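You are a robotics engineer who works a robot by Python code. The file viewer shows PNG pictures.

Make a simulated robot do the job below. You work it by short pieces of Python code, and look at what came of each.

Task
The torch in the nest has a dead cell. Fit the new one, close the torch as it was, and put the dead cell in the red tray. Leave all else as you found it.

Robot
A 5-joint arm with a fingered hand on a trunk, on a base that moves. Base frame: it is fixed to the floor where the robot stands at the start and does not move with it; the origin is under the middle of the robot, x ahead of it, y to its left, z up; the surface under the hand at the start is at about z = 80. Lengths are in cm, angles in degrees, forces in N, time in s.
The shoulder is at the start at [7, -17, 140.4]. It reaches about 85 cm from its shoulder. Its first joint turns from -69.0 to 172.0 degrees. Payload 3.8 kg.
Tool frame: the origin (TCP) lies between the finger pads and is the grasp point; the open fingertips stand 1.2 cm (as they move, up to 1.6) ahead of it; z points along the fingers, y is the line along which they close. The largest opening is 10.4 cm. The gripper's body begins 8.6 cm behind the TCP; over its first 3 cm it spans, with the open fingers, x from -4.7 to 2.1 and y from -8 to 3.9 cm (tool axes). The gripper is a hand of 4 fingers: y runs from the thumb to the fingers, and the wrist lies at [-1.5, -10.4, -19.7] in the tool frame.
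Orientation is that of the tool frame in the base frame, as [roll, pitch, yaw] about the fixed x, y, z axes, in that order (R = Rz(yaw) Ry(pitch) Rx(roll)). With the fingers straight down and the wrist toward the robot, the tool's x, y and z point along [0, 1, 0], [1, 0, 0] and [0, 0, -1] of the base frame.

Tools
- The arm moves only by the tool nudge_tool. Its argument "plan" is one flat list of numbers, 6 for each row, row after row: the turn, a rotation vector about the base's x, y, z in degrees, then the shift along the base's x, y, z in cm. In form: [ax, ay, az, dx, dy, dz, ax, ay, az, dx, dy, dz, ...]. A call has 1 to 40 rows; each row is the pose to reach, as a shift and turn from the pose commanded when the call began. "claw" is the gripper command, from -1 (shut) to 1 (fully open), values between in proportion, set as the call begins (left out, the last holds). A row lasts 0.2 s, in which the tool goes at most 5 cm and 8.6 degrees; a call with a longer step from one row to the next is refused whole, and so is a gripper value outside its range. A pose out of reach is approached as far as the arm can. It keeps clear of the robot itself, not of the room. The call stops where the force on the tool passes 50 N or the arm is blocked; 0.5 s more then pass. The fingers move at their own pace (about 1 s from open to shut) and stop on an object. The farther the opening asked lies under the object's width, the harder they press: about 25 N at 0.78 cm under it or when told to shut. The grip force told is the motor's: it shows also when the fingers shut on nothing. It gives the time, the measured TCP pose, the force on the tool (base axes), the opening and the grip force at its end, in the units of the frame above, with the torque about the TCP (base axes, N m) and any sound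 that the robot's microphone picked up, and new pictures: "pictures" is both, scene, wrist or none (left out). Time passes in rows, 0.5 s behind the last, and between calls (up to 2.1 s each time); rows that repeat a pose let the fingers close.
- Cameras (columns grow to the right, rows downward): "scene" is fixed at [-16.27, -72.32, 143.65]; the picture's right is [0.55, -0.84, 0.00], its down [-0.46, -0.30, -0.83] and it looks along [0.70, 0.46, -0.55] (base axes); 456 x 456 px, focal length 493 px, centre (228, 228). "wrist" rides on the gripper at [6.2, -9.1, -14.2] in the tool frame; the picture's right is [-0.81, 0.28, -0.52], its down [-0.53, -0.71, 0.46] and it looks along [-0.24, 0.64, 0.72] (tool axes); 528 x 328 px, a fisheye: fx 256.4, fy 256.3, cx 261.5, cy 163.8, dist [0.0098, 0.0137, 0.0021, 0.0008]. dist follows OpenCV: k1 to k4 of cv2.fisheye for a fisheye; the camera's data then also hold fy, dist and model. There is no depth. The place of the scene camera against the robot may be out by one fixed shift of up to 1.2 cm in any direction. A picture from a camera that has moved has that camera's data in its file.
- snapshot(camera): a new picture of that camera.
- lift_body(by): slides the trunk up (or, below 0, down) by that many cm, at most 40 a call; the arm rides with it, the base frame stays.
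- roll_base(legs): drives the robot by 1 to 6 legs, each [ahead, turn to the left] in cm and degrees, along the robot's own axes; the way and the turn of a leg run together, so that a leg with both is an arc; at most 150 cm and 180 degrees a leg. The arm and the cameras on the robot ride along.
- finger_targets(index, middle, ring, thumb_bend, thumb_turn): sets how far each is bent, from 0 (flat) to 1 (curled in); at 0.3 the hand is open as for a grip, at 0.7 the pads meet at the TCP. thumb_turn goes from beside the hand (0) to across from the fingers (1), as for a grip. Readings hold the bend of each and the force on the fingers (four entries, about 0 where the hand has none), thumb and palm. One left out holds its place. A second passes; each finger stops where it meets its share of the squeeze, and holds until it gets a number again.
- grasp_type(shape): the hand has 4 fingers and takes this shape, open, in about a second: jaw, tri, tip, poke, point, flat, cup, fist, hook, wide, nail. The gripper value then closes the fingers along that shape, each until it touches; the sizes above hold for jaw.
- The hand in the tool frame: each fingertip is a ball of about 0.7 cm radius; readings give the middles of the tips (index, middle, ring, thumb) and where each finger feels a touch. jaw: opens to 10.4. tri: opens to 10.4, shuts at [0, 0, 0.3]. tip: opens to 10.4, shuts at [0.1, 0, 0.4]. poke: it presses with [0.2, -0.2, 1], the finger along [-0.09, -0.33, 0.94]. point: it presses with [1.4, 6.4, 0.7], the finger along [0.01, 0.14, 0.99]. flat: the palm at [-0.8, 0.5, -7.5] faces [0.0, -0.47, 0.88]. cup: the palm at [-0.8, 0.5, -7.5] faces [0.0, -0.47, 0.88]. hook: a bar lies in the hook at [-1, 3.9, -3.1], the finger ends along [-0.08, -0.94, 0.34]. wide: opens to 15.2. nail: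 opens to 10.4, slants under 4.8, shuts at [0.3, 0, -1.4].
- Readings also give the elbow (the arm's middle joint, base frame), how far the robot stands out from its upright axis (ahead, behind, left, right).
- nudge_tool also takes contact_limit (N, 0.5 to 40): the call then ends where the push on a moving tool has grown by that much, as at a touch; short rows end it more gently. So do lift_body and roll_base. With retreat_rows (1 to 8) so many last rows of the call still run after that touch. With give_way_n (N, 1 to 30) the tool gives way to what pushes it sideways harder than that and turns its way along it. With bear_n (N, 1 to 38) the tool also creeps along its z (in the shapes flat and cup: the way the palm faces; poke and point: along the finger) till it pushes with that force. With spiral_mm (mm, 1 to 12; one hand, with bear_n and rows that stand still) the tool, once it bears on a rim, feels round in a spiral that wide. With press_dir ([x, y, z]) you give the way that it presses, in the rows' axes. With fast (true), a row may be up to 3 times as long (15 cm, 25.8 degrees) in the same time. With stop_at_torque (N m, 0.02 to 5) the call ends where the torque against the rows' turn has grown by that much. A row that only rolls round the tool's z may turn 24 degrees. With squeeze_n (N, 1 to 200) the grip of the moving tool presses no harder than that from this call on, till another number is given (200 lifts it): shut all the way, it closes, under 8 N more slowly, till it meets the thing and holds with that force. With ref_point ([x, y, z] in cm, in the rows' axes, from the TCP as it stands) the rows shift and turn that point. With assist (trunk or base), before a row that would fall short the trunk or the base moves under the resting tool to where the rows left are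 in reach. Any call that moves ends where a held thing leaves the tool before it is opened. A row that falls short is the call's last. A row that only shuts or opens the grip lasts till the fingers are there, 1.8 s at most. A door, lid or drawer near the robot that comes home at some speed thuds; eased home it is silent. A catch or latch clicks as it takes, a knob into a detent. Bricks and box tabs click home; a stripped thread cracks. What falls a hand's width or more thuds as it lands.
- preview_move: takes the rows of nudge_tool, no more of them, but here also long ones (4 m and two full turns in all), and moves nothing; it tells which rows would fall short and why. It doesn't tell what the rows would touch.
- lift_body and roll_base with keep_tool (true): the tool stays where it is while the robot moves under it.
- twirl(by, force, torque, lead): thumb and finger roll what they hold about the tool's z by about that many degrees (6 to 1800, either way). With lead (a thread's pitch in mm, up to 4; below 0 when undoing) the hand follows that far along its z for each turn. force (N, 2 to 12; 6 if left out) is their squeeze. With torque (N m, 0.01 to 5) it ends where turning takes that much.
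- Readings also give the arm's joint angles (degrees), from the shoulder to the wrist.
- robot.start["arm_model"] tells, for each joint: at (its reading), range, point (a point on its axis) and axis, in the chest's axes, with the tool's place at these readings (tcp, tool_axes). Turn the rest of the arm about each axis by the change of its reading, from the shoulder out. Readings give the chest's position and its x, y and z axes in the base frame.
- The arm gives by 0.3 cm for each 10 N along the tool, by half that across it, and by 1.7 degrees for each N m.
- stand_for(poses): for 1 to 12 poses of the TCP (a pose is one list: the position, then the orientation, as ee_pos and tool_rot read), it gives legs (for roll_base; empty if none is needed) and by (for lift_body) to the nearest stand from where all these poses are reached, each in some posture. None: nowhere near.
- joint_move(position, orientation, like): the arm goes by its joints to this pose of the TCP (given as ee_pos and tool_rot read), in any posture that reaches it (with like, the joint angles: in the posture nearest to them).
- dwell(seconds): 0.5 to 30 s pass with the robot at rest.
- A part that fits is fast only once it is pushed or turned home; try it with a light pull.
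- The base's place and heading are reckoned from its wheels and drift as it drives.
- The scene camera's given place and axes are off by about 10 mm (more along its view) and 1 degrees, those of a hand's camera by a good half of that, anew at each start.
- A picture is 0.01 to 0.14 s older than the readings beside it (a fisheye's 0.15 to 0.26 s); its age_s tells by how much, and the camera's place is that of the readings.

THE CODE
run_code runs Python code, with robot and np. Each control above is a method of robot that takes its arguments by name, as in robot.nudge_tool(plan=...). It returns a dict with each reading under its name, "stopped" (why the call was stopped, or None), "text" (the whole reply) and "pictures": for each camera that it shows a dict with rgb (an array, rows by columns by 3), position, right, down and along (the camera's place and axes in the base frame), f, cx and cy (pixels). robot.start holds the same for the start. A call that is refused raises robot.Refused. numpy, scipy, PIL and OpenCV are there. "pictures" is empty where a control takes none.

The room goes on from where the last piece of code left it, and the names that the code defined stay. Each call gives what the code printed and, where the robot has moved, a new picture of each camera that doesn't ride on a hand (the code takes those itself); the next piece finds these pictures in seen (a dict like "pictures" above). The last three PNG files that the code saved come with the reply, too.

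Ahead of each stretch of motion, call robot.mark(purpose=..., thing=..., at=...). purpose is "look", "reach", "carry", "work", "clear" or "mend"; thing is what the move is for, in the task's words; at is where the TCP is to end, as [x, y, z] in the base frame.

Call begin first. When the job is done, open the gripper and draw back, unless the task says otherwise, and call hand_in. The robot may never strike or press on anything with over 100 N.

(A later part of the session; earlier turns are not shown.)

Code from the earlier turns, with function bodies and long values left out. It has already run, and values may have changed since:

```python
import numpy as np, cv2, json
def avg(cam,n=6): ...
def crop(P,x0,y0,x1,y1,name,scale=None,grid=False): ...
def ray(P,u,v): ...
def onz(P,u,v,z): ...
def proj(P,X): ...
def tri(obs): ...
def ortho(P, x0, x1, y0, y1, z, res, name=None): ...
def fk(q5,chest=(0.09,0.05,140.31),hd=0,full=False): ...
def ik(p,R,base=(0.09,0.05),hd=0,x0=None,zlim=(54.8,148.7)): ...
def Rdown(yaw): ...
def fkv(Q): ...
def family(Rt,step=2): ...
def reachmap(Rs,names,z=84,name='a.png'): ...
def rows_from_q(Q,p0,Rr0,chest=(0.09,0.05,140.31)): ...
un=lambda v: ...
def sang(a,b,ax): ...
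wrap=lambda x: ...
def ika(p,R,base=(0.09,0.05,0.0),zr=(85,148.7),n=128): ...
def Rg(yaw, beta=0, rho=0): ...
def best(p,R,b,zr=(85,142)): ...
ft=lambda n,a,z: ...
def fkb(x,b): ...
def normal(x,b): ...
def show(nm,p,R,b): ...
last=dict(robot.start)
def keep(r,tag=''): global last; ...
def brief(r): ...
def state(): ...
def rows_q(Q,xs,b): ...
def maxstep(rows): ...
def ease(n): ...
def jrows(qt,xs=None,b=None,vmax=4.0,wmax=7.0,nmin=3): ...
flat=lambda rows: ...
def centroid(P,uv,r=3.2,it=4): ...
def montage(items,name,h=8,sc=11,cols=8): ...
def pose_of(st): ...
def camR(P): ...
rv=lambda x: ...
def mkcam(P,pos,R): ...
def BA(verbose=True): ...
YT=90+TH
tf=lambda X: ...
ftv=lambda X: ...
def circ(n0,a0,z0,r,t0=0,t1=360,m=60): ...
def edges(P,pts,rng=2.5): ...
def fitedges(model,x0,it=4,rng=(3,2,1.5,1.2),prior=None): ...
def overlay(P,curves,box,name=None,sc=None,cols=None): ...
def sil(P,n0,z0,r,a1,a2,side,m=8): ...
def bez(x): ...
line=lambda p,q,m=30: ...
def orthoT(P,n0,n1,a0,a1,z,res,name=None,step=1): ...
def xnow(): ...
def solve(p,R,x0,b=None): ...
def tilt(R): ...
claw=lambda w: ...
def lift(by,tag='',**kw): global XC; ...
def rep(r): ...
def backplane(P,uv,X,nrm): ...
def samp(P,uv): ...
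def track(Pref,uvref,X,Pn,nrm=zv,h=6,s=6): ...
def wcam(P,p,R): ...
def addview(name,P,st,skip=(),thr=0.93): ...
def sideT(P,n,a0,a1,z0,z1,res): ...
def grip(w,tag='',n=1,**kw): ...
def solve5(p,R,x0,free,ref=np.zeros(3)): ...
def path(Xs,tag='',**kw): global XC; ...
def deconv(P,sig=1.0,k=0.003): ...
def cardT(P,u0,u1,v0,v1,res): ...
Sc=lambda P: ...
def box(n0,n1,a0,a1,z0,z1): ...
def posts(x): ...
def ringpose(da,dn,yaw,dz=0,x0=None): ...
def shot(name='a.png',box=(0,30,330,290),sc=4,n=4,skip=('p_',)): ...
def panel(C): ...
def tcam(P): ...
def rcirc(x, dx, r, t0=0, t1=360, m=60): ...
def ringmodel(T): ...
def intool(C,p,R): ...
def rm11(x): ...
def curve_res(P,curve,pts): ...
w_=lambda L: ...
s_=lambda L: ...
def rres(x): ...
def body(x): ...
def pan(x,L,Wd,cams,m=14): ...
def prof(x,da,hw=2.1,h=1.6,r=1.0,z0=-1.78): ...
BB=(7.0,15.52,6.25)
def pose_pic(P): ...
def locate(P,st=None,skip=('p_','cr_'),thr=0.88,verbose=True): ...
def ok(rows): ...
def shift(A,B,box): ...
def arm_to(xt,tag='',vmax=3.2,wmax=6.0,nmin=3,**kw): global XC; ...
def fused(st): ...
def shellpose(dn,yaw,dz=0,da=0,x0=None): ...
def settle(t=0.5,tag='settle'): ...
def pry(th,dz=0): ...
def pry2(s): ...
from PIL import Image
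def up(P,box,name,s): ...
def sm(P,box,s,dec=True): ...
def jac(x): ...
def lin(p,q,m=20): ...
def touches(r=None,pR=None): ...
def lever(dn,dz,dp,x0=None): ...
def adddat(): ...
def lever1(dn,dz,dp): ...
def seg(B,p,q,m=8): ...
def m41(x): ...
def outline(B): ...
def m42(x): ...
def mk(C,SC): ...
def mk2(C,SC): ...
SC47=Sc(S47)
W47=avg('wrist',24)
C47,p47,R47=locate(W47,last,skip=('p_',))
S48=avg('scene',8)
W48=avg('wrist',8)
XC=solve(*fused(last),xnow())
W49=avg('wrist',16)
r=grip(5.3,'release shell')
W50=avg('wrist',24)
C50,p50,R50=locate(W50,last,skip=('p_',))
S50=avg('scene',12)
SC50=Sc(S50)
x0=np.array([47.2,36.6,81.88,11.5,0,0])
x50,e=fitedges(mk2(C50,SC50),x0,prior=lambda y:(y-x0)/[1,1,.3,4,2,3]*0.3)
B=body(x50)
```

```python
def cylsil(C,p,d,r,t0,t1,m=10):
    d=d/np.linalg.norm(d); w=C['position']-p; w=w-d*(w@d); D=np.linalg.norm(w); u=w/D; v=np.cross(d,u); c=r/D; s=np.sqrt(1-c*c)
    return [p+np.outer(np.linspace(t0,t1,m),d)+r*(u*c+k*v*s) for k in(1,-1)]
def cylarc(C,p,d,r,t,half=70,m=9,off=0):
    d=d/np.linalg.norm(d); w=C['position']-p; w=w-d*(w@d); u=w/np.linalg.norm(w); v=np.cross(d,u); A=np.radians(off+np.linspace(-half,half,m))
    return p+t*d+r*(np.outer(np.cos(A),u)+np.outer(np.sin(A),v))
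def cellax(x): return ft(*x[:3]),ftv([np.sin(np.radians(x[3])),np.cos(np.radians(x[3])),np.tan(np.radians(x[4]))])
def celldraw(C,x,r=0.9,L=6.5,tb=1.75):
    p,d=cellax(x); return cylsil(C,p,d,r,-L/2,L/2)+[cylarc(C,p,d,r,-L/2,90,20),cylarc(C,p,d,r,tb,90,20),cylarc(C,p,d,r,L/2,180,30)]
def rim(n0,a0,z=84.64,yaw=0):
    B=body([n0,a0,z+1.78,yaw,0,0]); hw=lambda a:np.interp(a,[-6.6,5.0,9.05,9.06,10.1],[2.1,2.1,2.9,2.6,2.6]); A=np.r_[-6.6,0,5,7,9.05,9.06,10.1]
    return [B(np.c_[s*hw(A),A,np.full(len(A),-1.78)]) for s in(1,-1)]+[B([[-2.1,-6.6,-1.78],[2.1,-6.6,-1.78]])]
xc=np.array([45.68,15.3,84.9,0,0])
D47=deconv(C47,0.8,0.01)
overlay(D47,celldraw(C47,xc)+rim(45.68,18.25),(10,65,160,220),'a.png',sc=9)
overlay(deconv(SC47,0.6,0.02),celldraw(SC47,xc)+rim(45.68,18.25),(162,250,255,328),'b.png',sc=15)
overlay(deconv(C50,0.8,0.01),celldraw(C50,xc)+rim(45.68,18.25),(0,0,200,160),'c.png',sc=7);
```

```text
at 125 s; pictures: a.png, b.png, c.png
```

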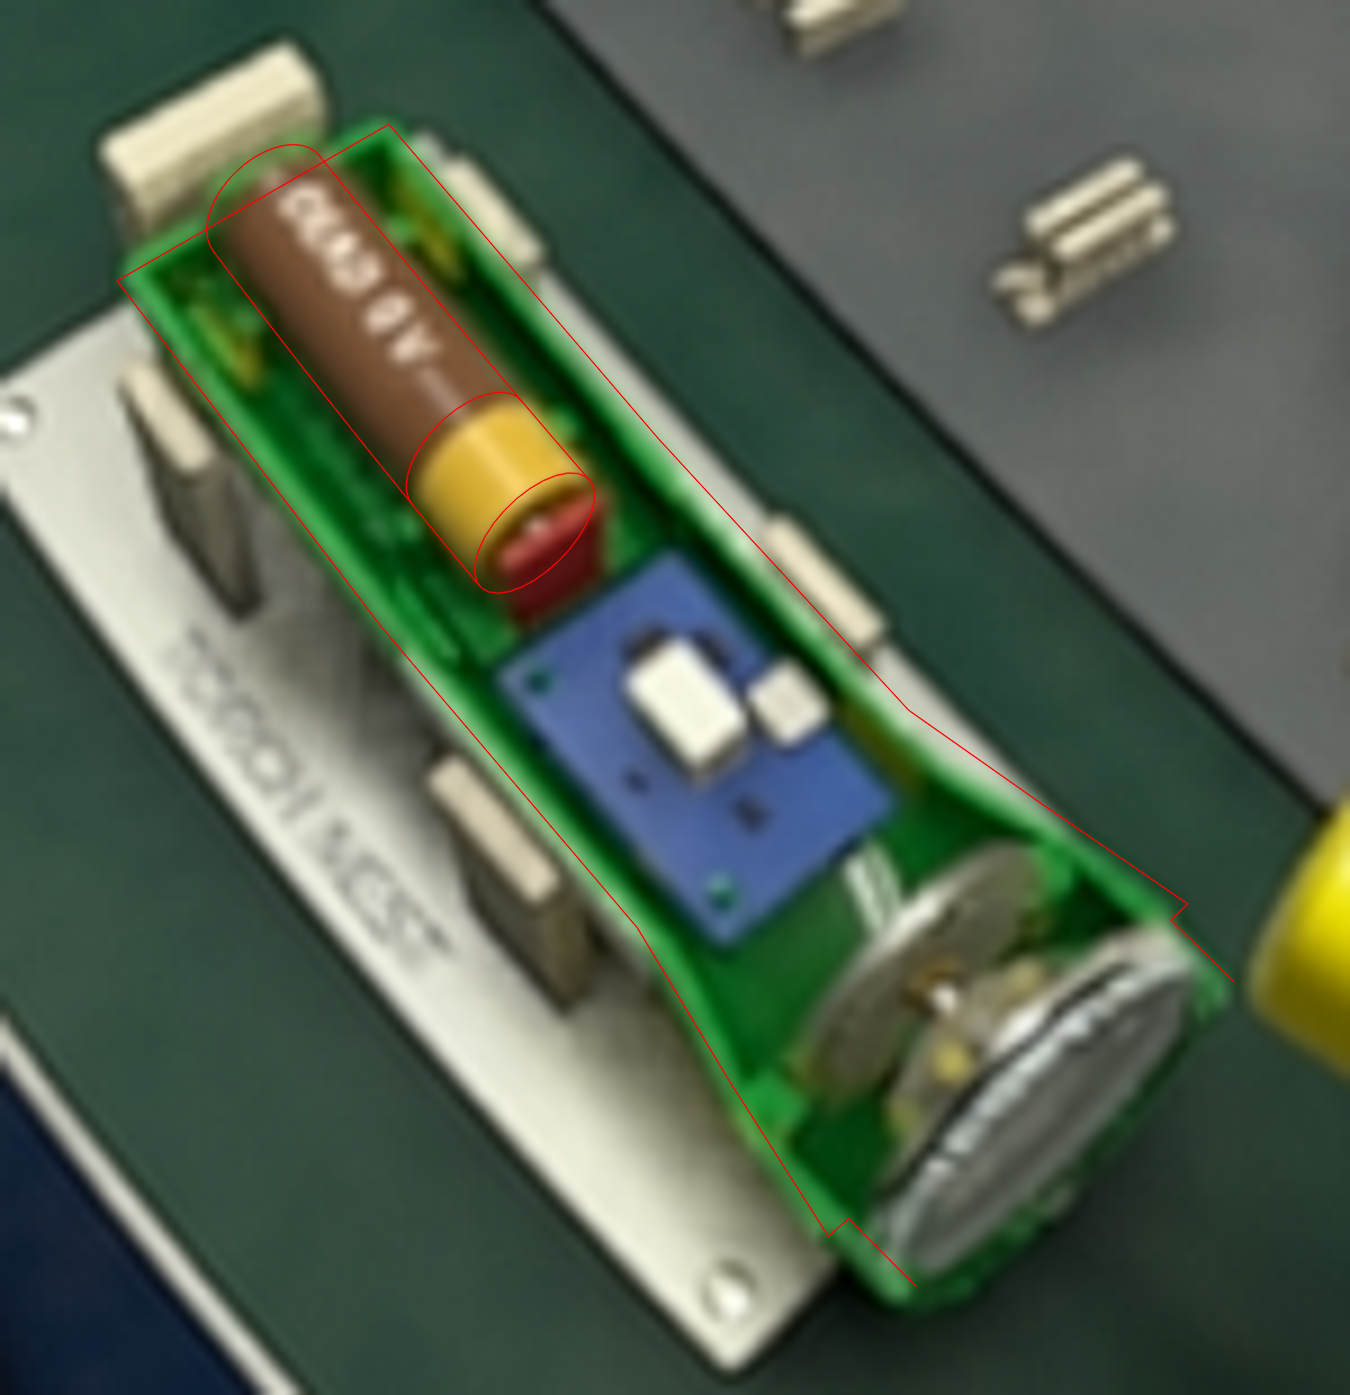

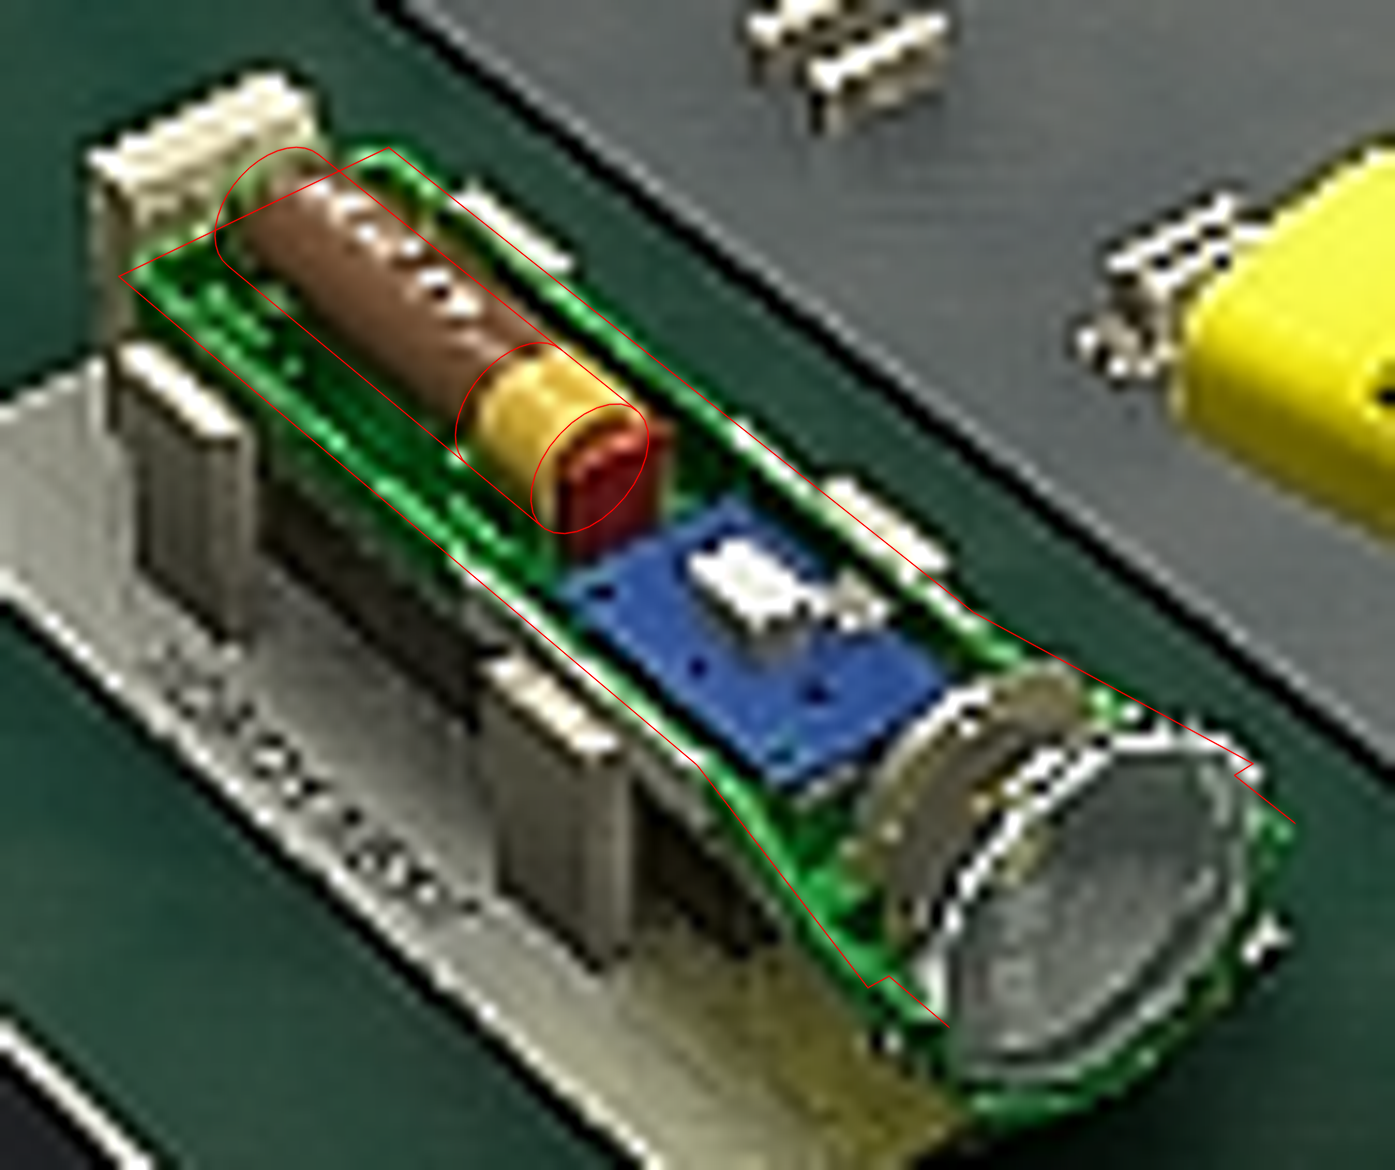

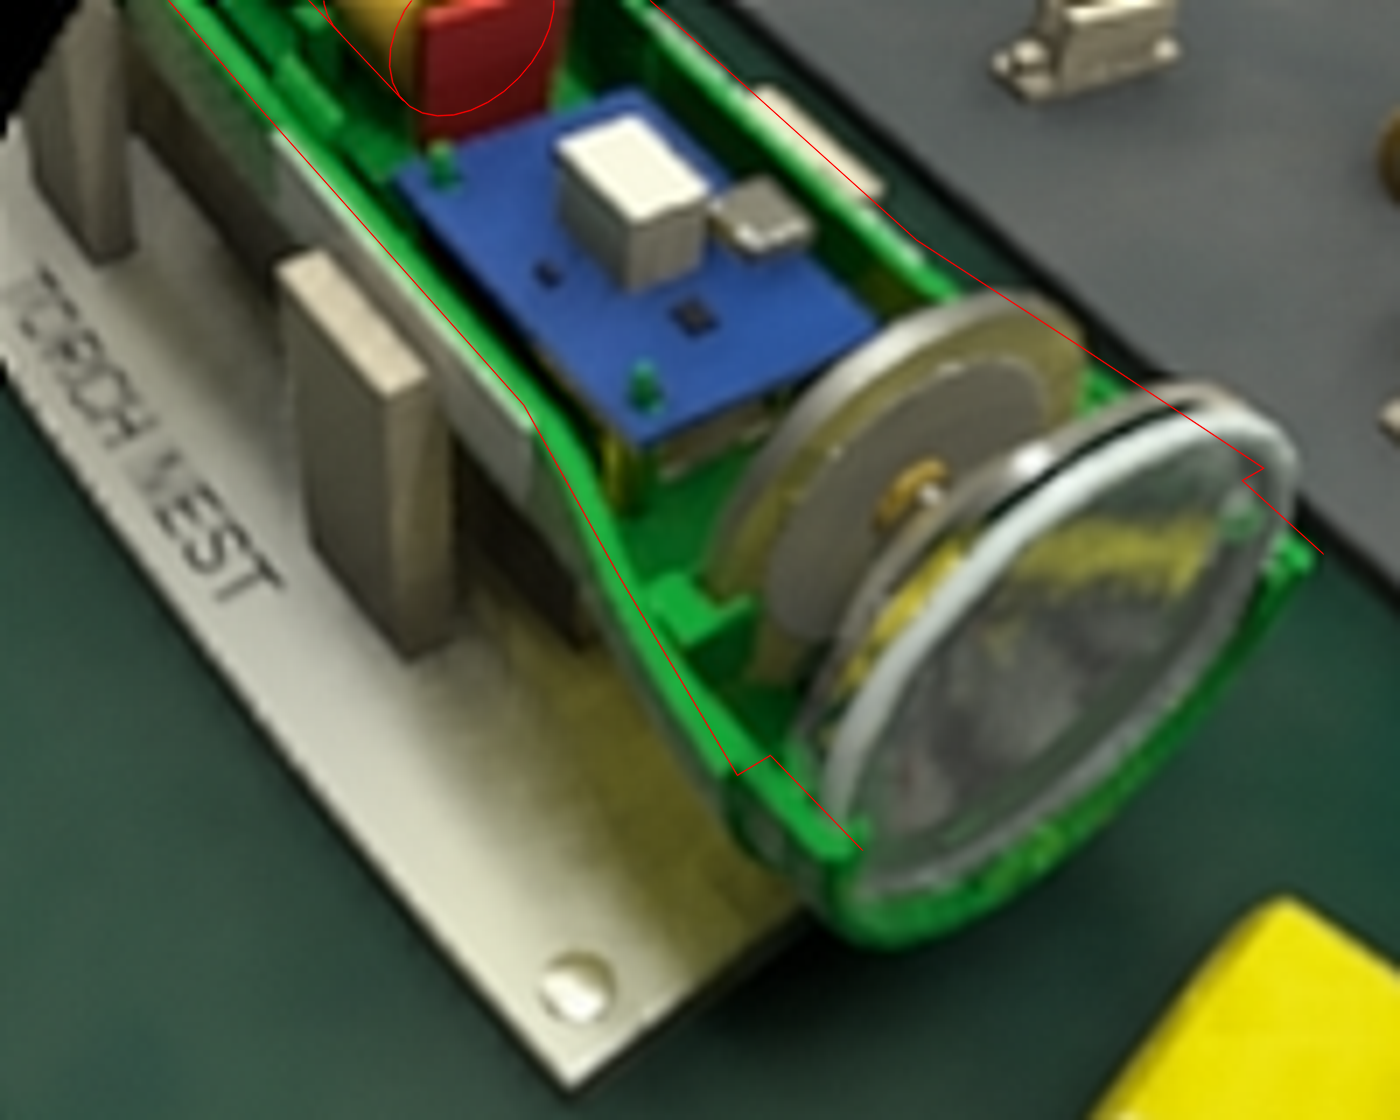

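```python
def mcell(cams):
    def m(x):
        p,d=cellax([x[0],x[1],x[2],x[3],0]); r=x[4]; out=[]
        for C in cams:
            out+=[(C,c) for c in cylsil(C,p,d,r,1.9,2.9,5)]+[(C,cylarc(C,p,d,r,x[5],60)),(C,cylarc(C,p,d,r,x[6],45,7))]
            out+=[(C,c) for c in cylsil(C,p,d,r,-1.5,1.2,8)]
        return out
    return m
x0=np.array([45.7,15.4,84.9,0,0.87,1.75,3.1])
xd,e=fitedges(mcell([C47,SC47]),x0,rng=(1.5,1.2,1,1),prior=lambda y:(y-x0)/[.3,.001,.4,1,.1,.5,.5]*0.3); print(xd,e)
XD0=solve(ft(45.85,15.3,85.6),Rg(YT),XC); print(XD0)
Q=[XC[:5]+(XD0[:5]-XC[:5])*s for s in np.linspace(0,1,8)]
print(np.array([tf(fkb(np.r_[q,142.3],BB)[0]) for q in Q]))
```

```text
[45.66 15.4  85.43 -1.82  0.86  2.24  3.62] 0.43664434565700533
[-48.71  64.38 105.15 -29.52  81.42 137.06]
[[47.77 37.3  93.81]
 [47.88 34.36 92.13]
 [47.88 31.27 90.86]
 [47.74 28.06 90.01]
 [47.48 24.81 89.59]
 [47.08 21.56 89.59]
 [46.54 18.37 90.01]
 [45.85 15.3  90.84]]
at 125 s; pictures: none, as the robot has not moved
```

```python
r=lift(142.8-XC[5],'rise')
robot.mark(purpose='reach',thing='dead cell',at=[float(v) for v in ft(45.85,15.3,85.6)])
r=keep(robot.grasp_type(shape='tri'),'tri'); rep(r)
r=arm_to(XD0,'over dead cell',claw=claw(1.7),squeeze_n=10)
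W51=avg('wrist',24); C51,p51,R51=locate(W51,last,skip=('p_',)); S51=avg('scene',24); SC51=Sc(S51); touches(pR=(p51,R51))
overlay(deconv(C51,0.8,0.01),celldraw(C51,xc)+rim(45.68,18.25),(130,130,370,310),'a.png',sc=6)
overlay(deconv(SC51,0.6,0.02),celldraw(SC51,xc)+rim(45.68,18.25),(155,205,245,305),'b.png',sc=13);
```

```text
[rise] t=126.6 stop=None cmd [47.77 37.3  94.31] [  0.09  -0.14 -11.24] meas [47.72 37.14 94.22] [  0.14  -0.14 -11.24] F(n,a,z) [-0.49 -0.28  0.  ] T [-0.02 -0.   -0.01] w 5.44 gf 0.0 chest 142.84
     tips [[0.59, 3.4, 0.41], [-1.06, 3.32, 0.31], [-2.88, 3.48, 0.13], [0.09, -3.53, 0.31]] ff [0.0, 0.1, 0.1, 0.0, 0.0, 0.0] {}
[tri] t=127.5 stop=None cmd [47.77 37.3  94.31] [  0.09  -0.14 -11.24] meas [47.72 37.16 94.25] [  0.15  -0.15 -11.17] F(n,a,z) [0.74 0.42 0.1 ] T [ 0.01 -0.01  0.04] w 9.81 gf 0.0 chest 142.84
     tips [[0.86, 5.78, 0.29], [-1.0, 5.88, 0.33], [-2.49, -0.76, -4.99], [0.09, -5.87, 0.2]] ff [0.1, 0.1, 0.0, 0.1, 0.0, 0.0] {}
preview ok for dz [-0.25, 0, 0.25, 0.5]
[over dead cell] t=134.2 stop=None cmd [45.85 15.3  91.34] [-0. -0.  0.] meas [45.77 15.29 91.25] [-0.1  -0.15  0.16] F(n,a,z) [-0.03 -0.1   0.1 ] T [ 0.01 -0.   -0.01] w 1.6 gf 0.1 chest 142.84
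     tips [[0.86, 1.67, 0.41], [-0.94, 1.59, 0.38], [-2.53, -0.74, -5.48], [0.03, -1.58, 0.32]] ff [0.1, 0.0, 0.0, 0.0, 0.0, 0.0] {"joints allow a turn about the tool's z of": [10.0, -10.0]}
locate 15 pts med 0.22 bad [('m_fl', np.float64(2.2))] [46.02 15.47 91.35] [-0.21 -0.25 -0.26] | reading [45.88 15.3  91.28] [-0.16 -0.21  0.06]
    I   0.1 N tip [47.69 14.6  90.94] off None
    M   0.0 N tip [47.61 16.4  90.98] off None
    R   0.0 N tip [45.27 17.98 96.84] off None
    T   0.0 N tip [44.44 15.45 91.02] off None
at 134 s; pictures: scene, a.png, b.png
```

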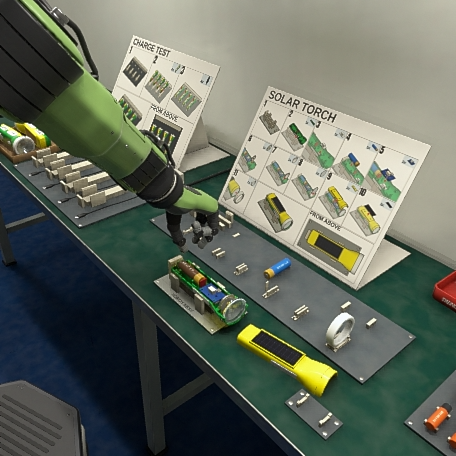

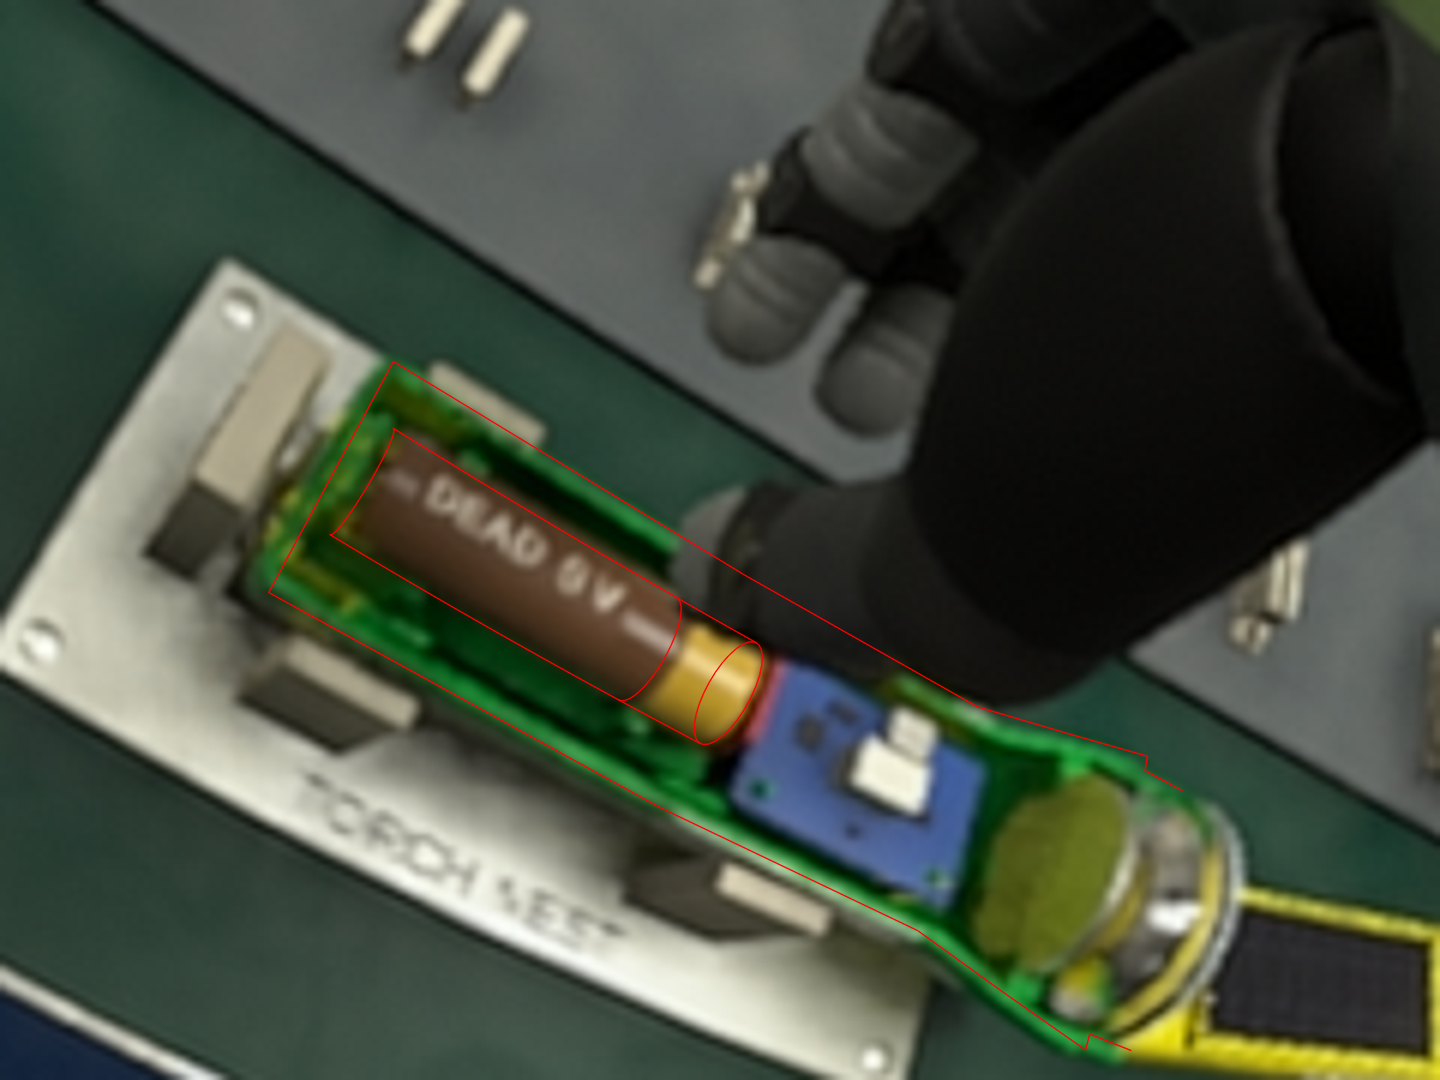

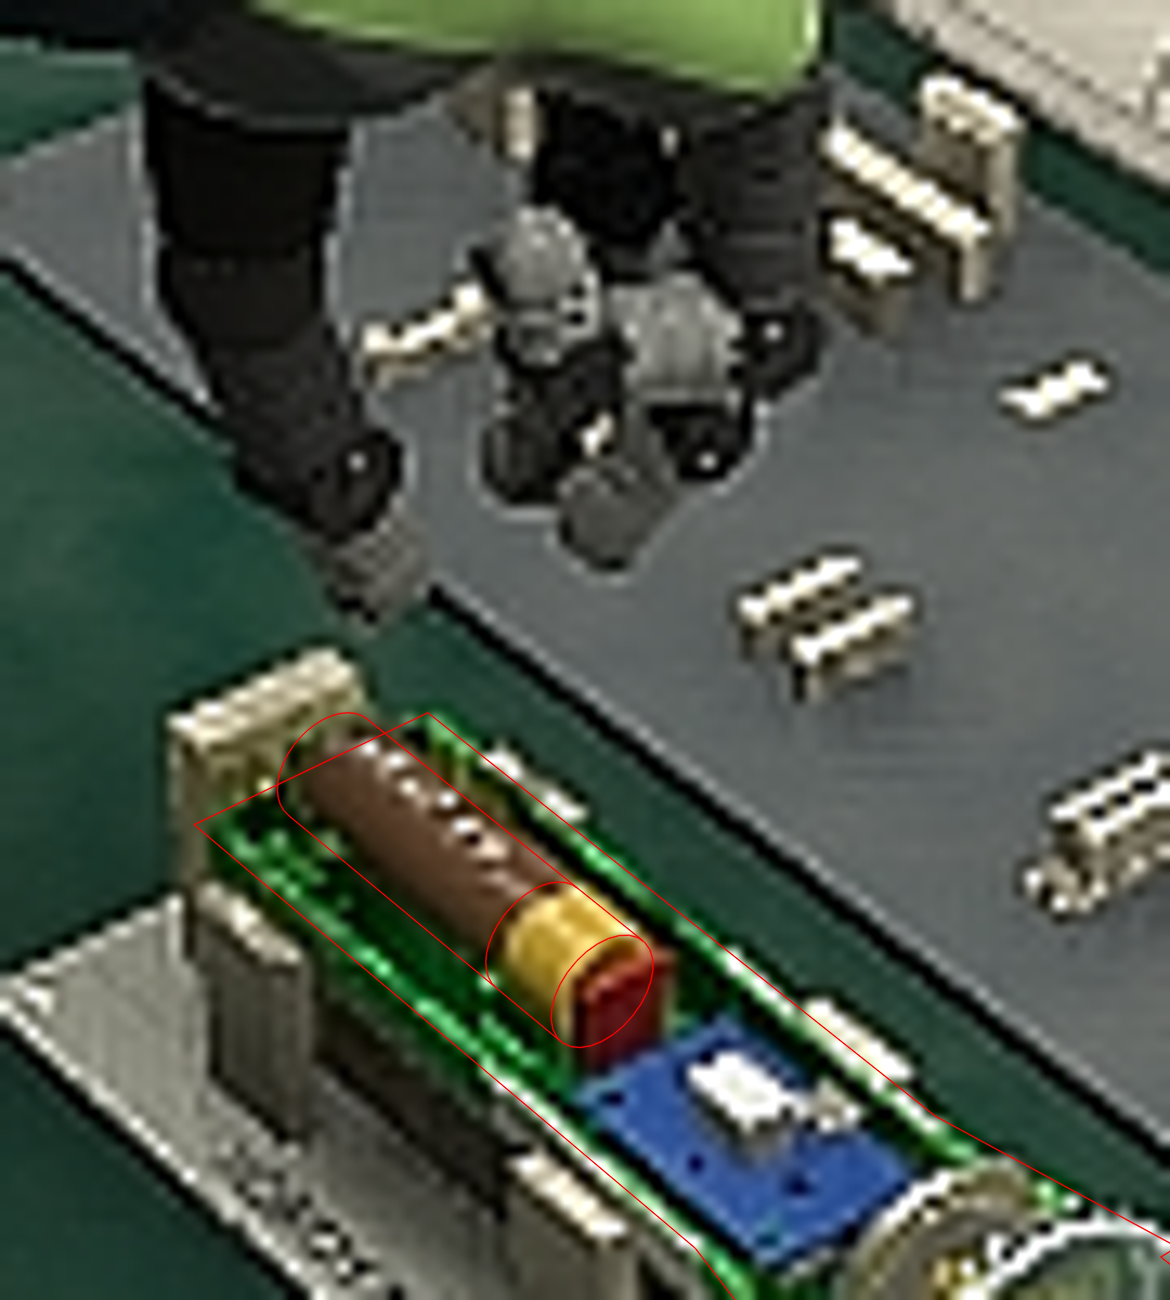

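```python
def mcell2(x):
    p,d=cellax([x[0],x[1],x[2],x[3],0]); r=x[4]; out=[]
    for C in (C47,SC51,C51):
        out+=[(C,c) for c in cylsil(C,p,d,r,2.1,2.9,5)]+[(C,cylarc(C,p,d,r,x[5],55)),(C,cylarc(C,p,d,r,x[6],40,7))]
    out+=[(C51,cylsil(C51,p,d,r,-2.2,0.8,10)[k]) for k in (0,1)]+[(C47,cylsil(C47,p,d,r,-1.5,1.2,8)[k]) for k in(0,1)]
    return out
x0=np.array([45.7,15.4,84.9,0,0.87,1.8,3.15])
xd,e=fitedges(mcell2,x0,rng=(1.5,1.2,1,1),prior=lambda y:(y-x0)/[.3,.001,.4,.5,.1,.5,.5]*0.3); print(xd,e)
T=np.array(last['fingertips']); A=np.linspace(0,2*np.pi,30)
def ball(C,c,r):
    u=un(C['position']-c); v=un(np.cross(u,[0,0,1.])); w=np.cross(u,v); return c+r*(np.outer(np.cos(A),v)+np.outer(np.sin(A),w))
xx=[xd[0],xd[1],xd[2],xd[3],0]
def cd(C,x): 
    p,d=cellax([x[0],x[1],x[2],x[3],0]); return cylsil(C,p,d,x[4],-3.1,x[6])+[cylarc(C,p,d,x[4],t,90,20) for t in(-3.1,x[5],x[6])]
overlay(deconv(C51,0.8,0.01),cd(C51,xd)+[ball(C51,p51+R51@T[k],0.7) for k in(0,1,3)],(160,150,300,270),'a.png',sc=10)
overlay(deconv(SC51,0.6,0.02),cd(SC51,xd)+[ball(SC51,p51+R51@T[k],0.7) for k in(0,1,3)],(162,225,222,292),'b.png',sc=18)
overlay(D47,cd(C47,xd),(15,70,95,145),'c.png',sc=14);
```

```text
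[45.84 15.4  84.87 -1.84  0.88  1.89  3.24] 0.48370997131139853
at 134 s; pictures: a.png, b.png, c.png
```

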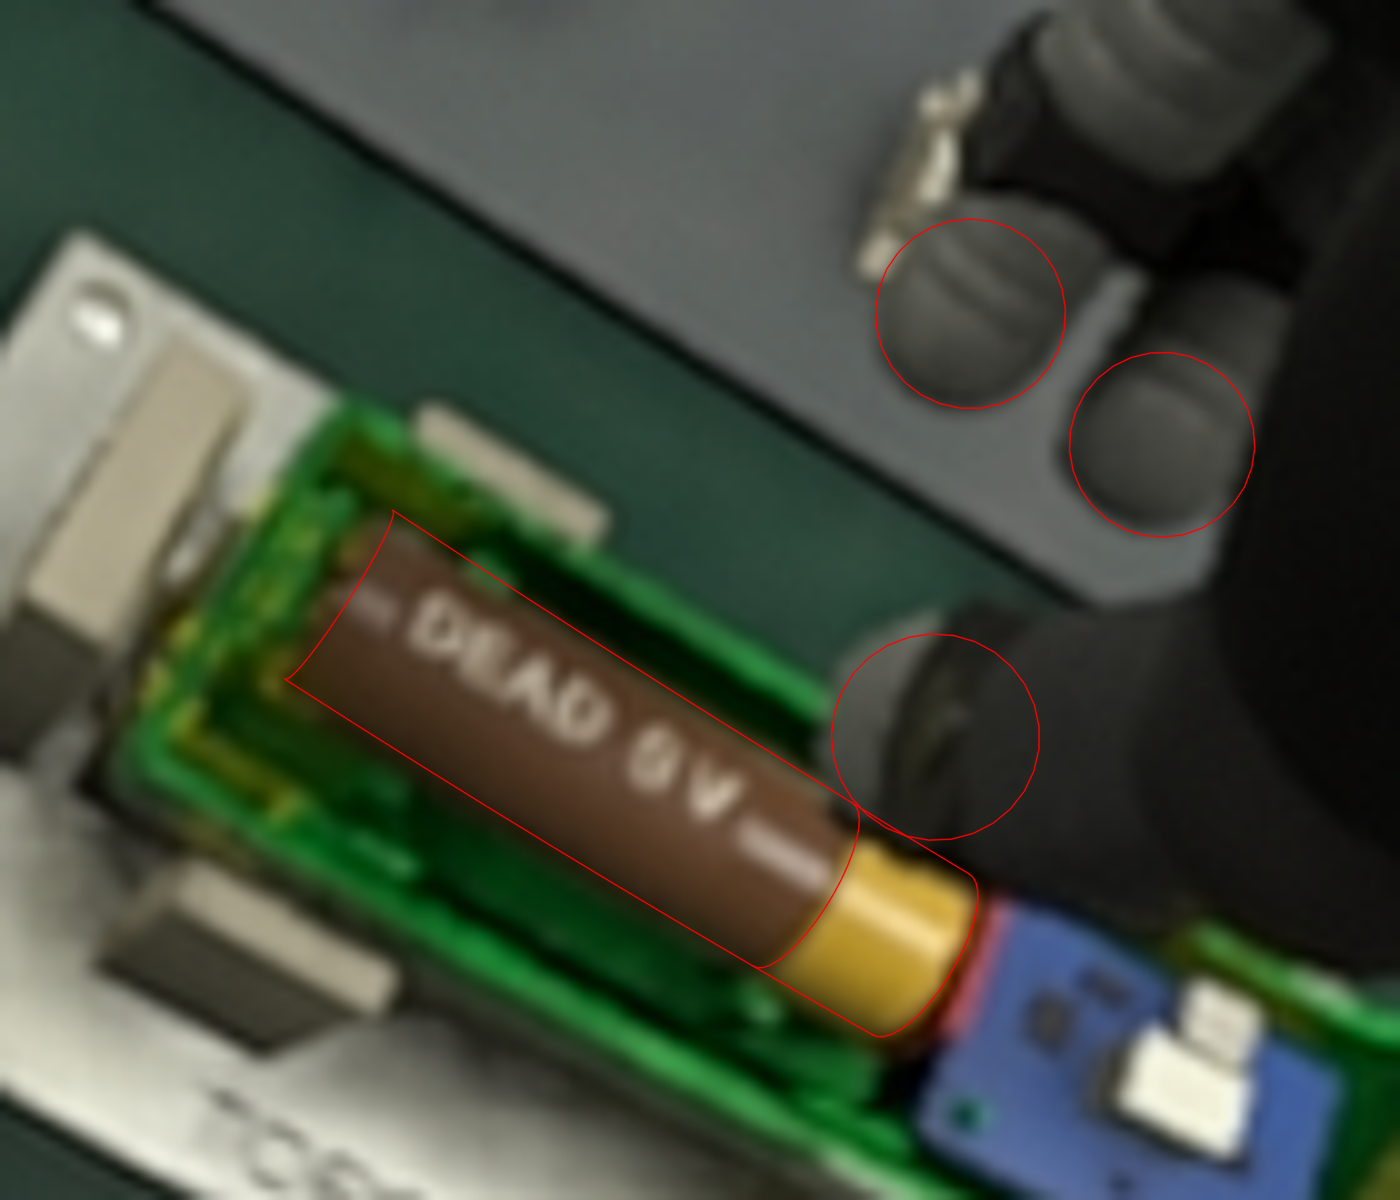

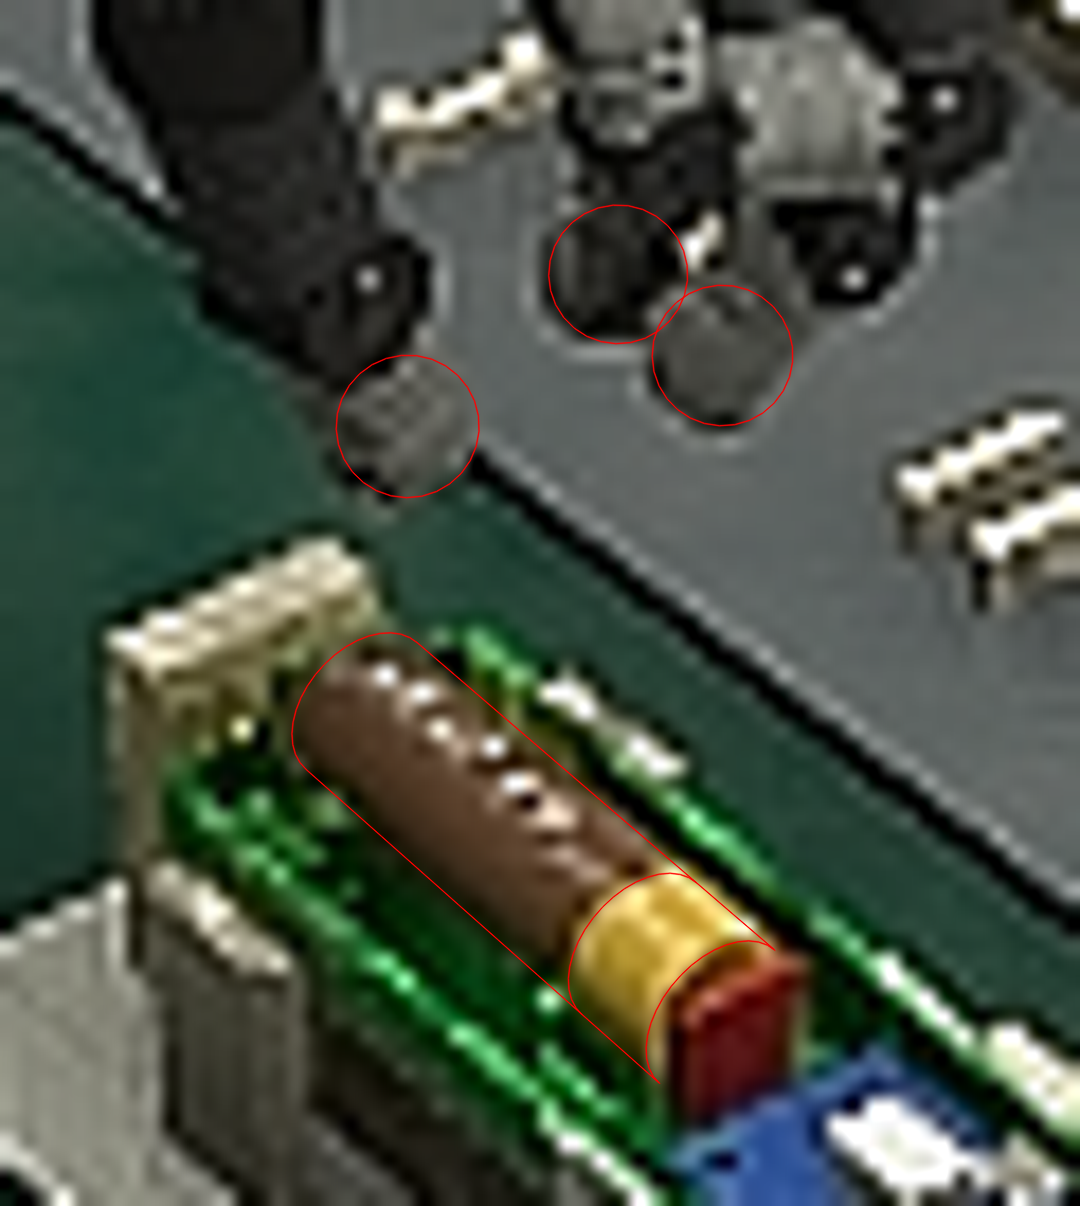

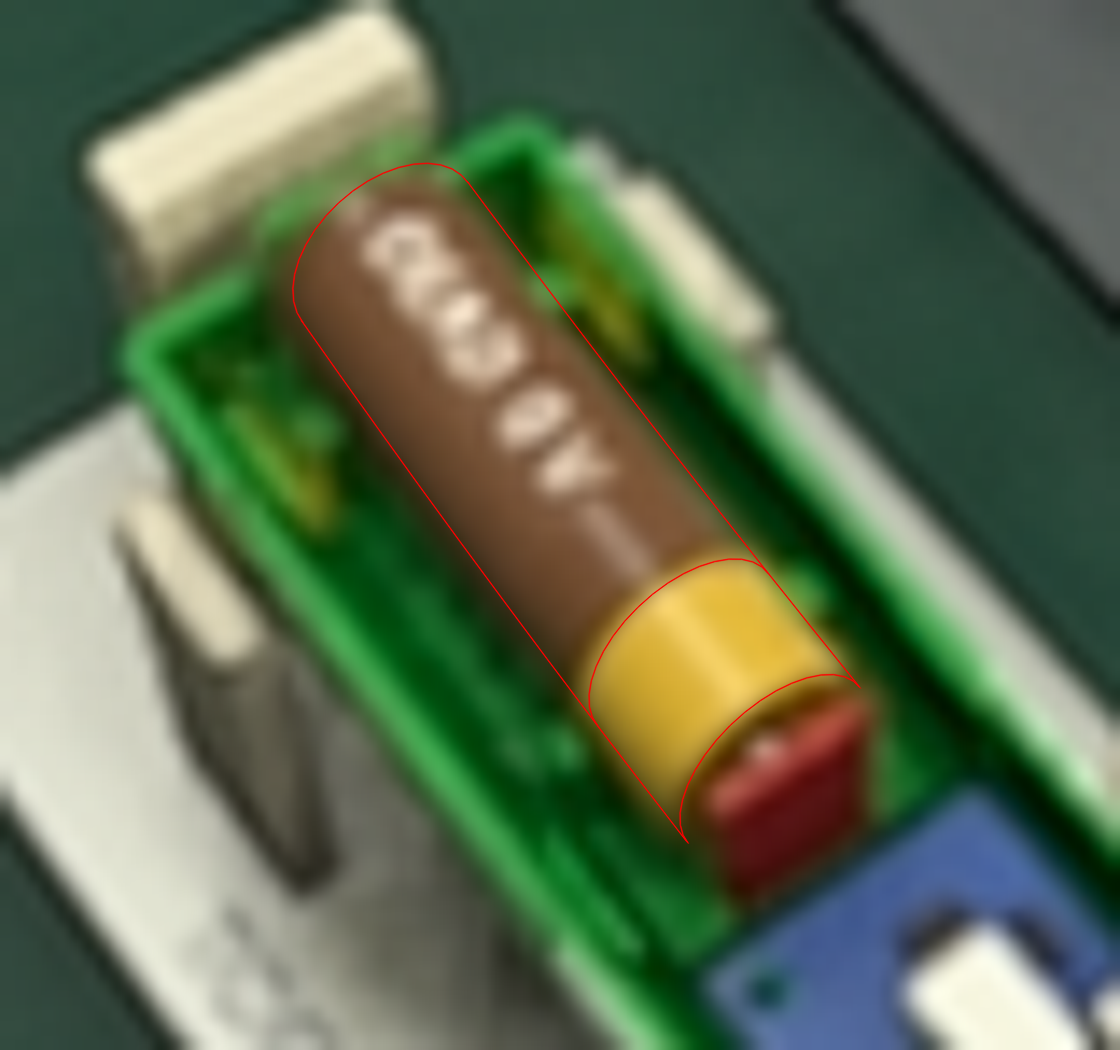

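```python
def chroma(P,w=(1,-1,0),g=3,o=110):
    Q=dict(P); v=(P['f32']@np.array(w,float))*g+o; Q['f32']=np.repeat(v[:,:,None],3,2).astype(np.float32); Q['rgb']=Q['f32'].clip(0,255).astype(np.uint8); return Q
K47,K51,KS51=chroma(C47),chroma(C51),chroma(SC51)
def mcell3(x):
    p,d=cellax([x[0],x[1],x[2],x[3],0]); r=x[4]; out=[]
    for C in (C47,SC51,C51): out+=[(C,cylarc(C,p,d,r,x[5],55)),(C,cylarc(C,p,d,r,x[6],40,7))]
    for K in (K47,K51,KS51): out+=[(K,c) for c in cylsil(K,p,d,r,-1.6,0.9,10)]
    return out
x0=np.array([45.75,15.4,84.87,0,0.88,1.89,3.24])
xd,e=fitedges(mcell3,x0,rng=(1.5,1.2,1,1),prior=lambda y:(y-x0)/[.3,.001,.4,.5,.1,.5,.5]*0.3); print(xd,e)
def rimm(cams):
    def m(x):
        B=body([x[0],x[1],x[2],x[3],0,0]); out=[]
        for C,rs in cams:
            for s,t0,t1 in rs: out.append((C,seg(B,[s*x[4],t0,0],[s*x[4],t1,0],10)))
        return out
    return m
def rimdraw(x): 
    B=body([x[0],x[1],x[2],x[3],0,0]); return [seg(B,[s*w,-6.6,0],[s*w,5,0]) for s in(1,-1) for w in(x[4],x[4]-0.22)]+[seg(B,[-2,-6.6,0],[2,-6.6,0])]
xr=np.array([45.72,18.25,84.64,0,2.05])
overlay(deconv(C51,0.8,0.01),cd(C51,xd)+rimdraw(xr),(160,175,320,300),'a.png',sc=9)
overlay(K51,cd(C51,xd),(160,175,320,300),'b.png',sc=8)
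overlay(D47,cd(C47,xd)+rimdraw(xr),(15,70,125,185),'c.png',sc=11);
```

```text
[45.78 15.4  84.8  -0.55  0.95  1.88  3.22] 0.38988882699643596
at 134 s; pictures: a.png, b.png, c.png
```

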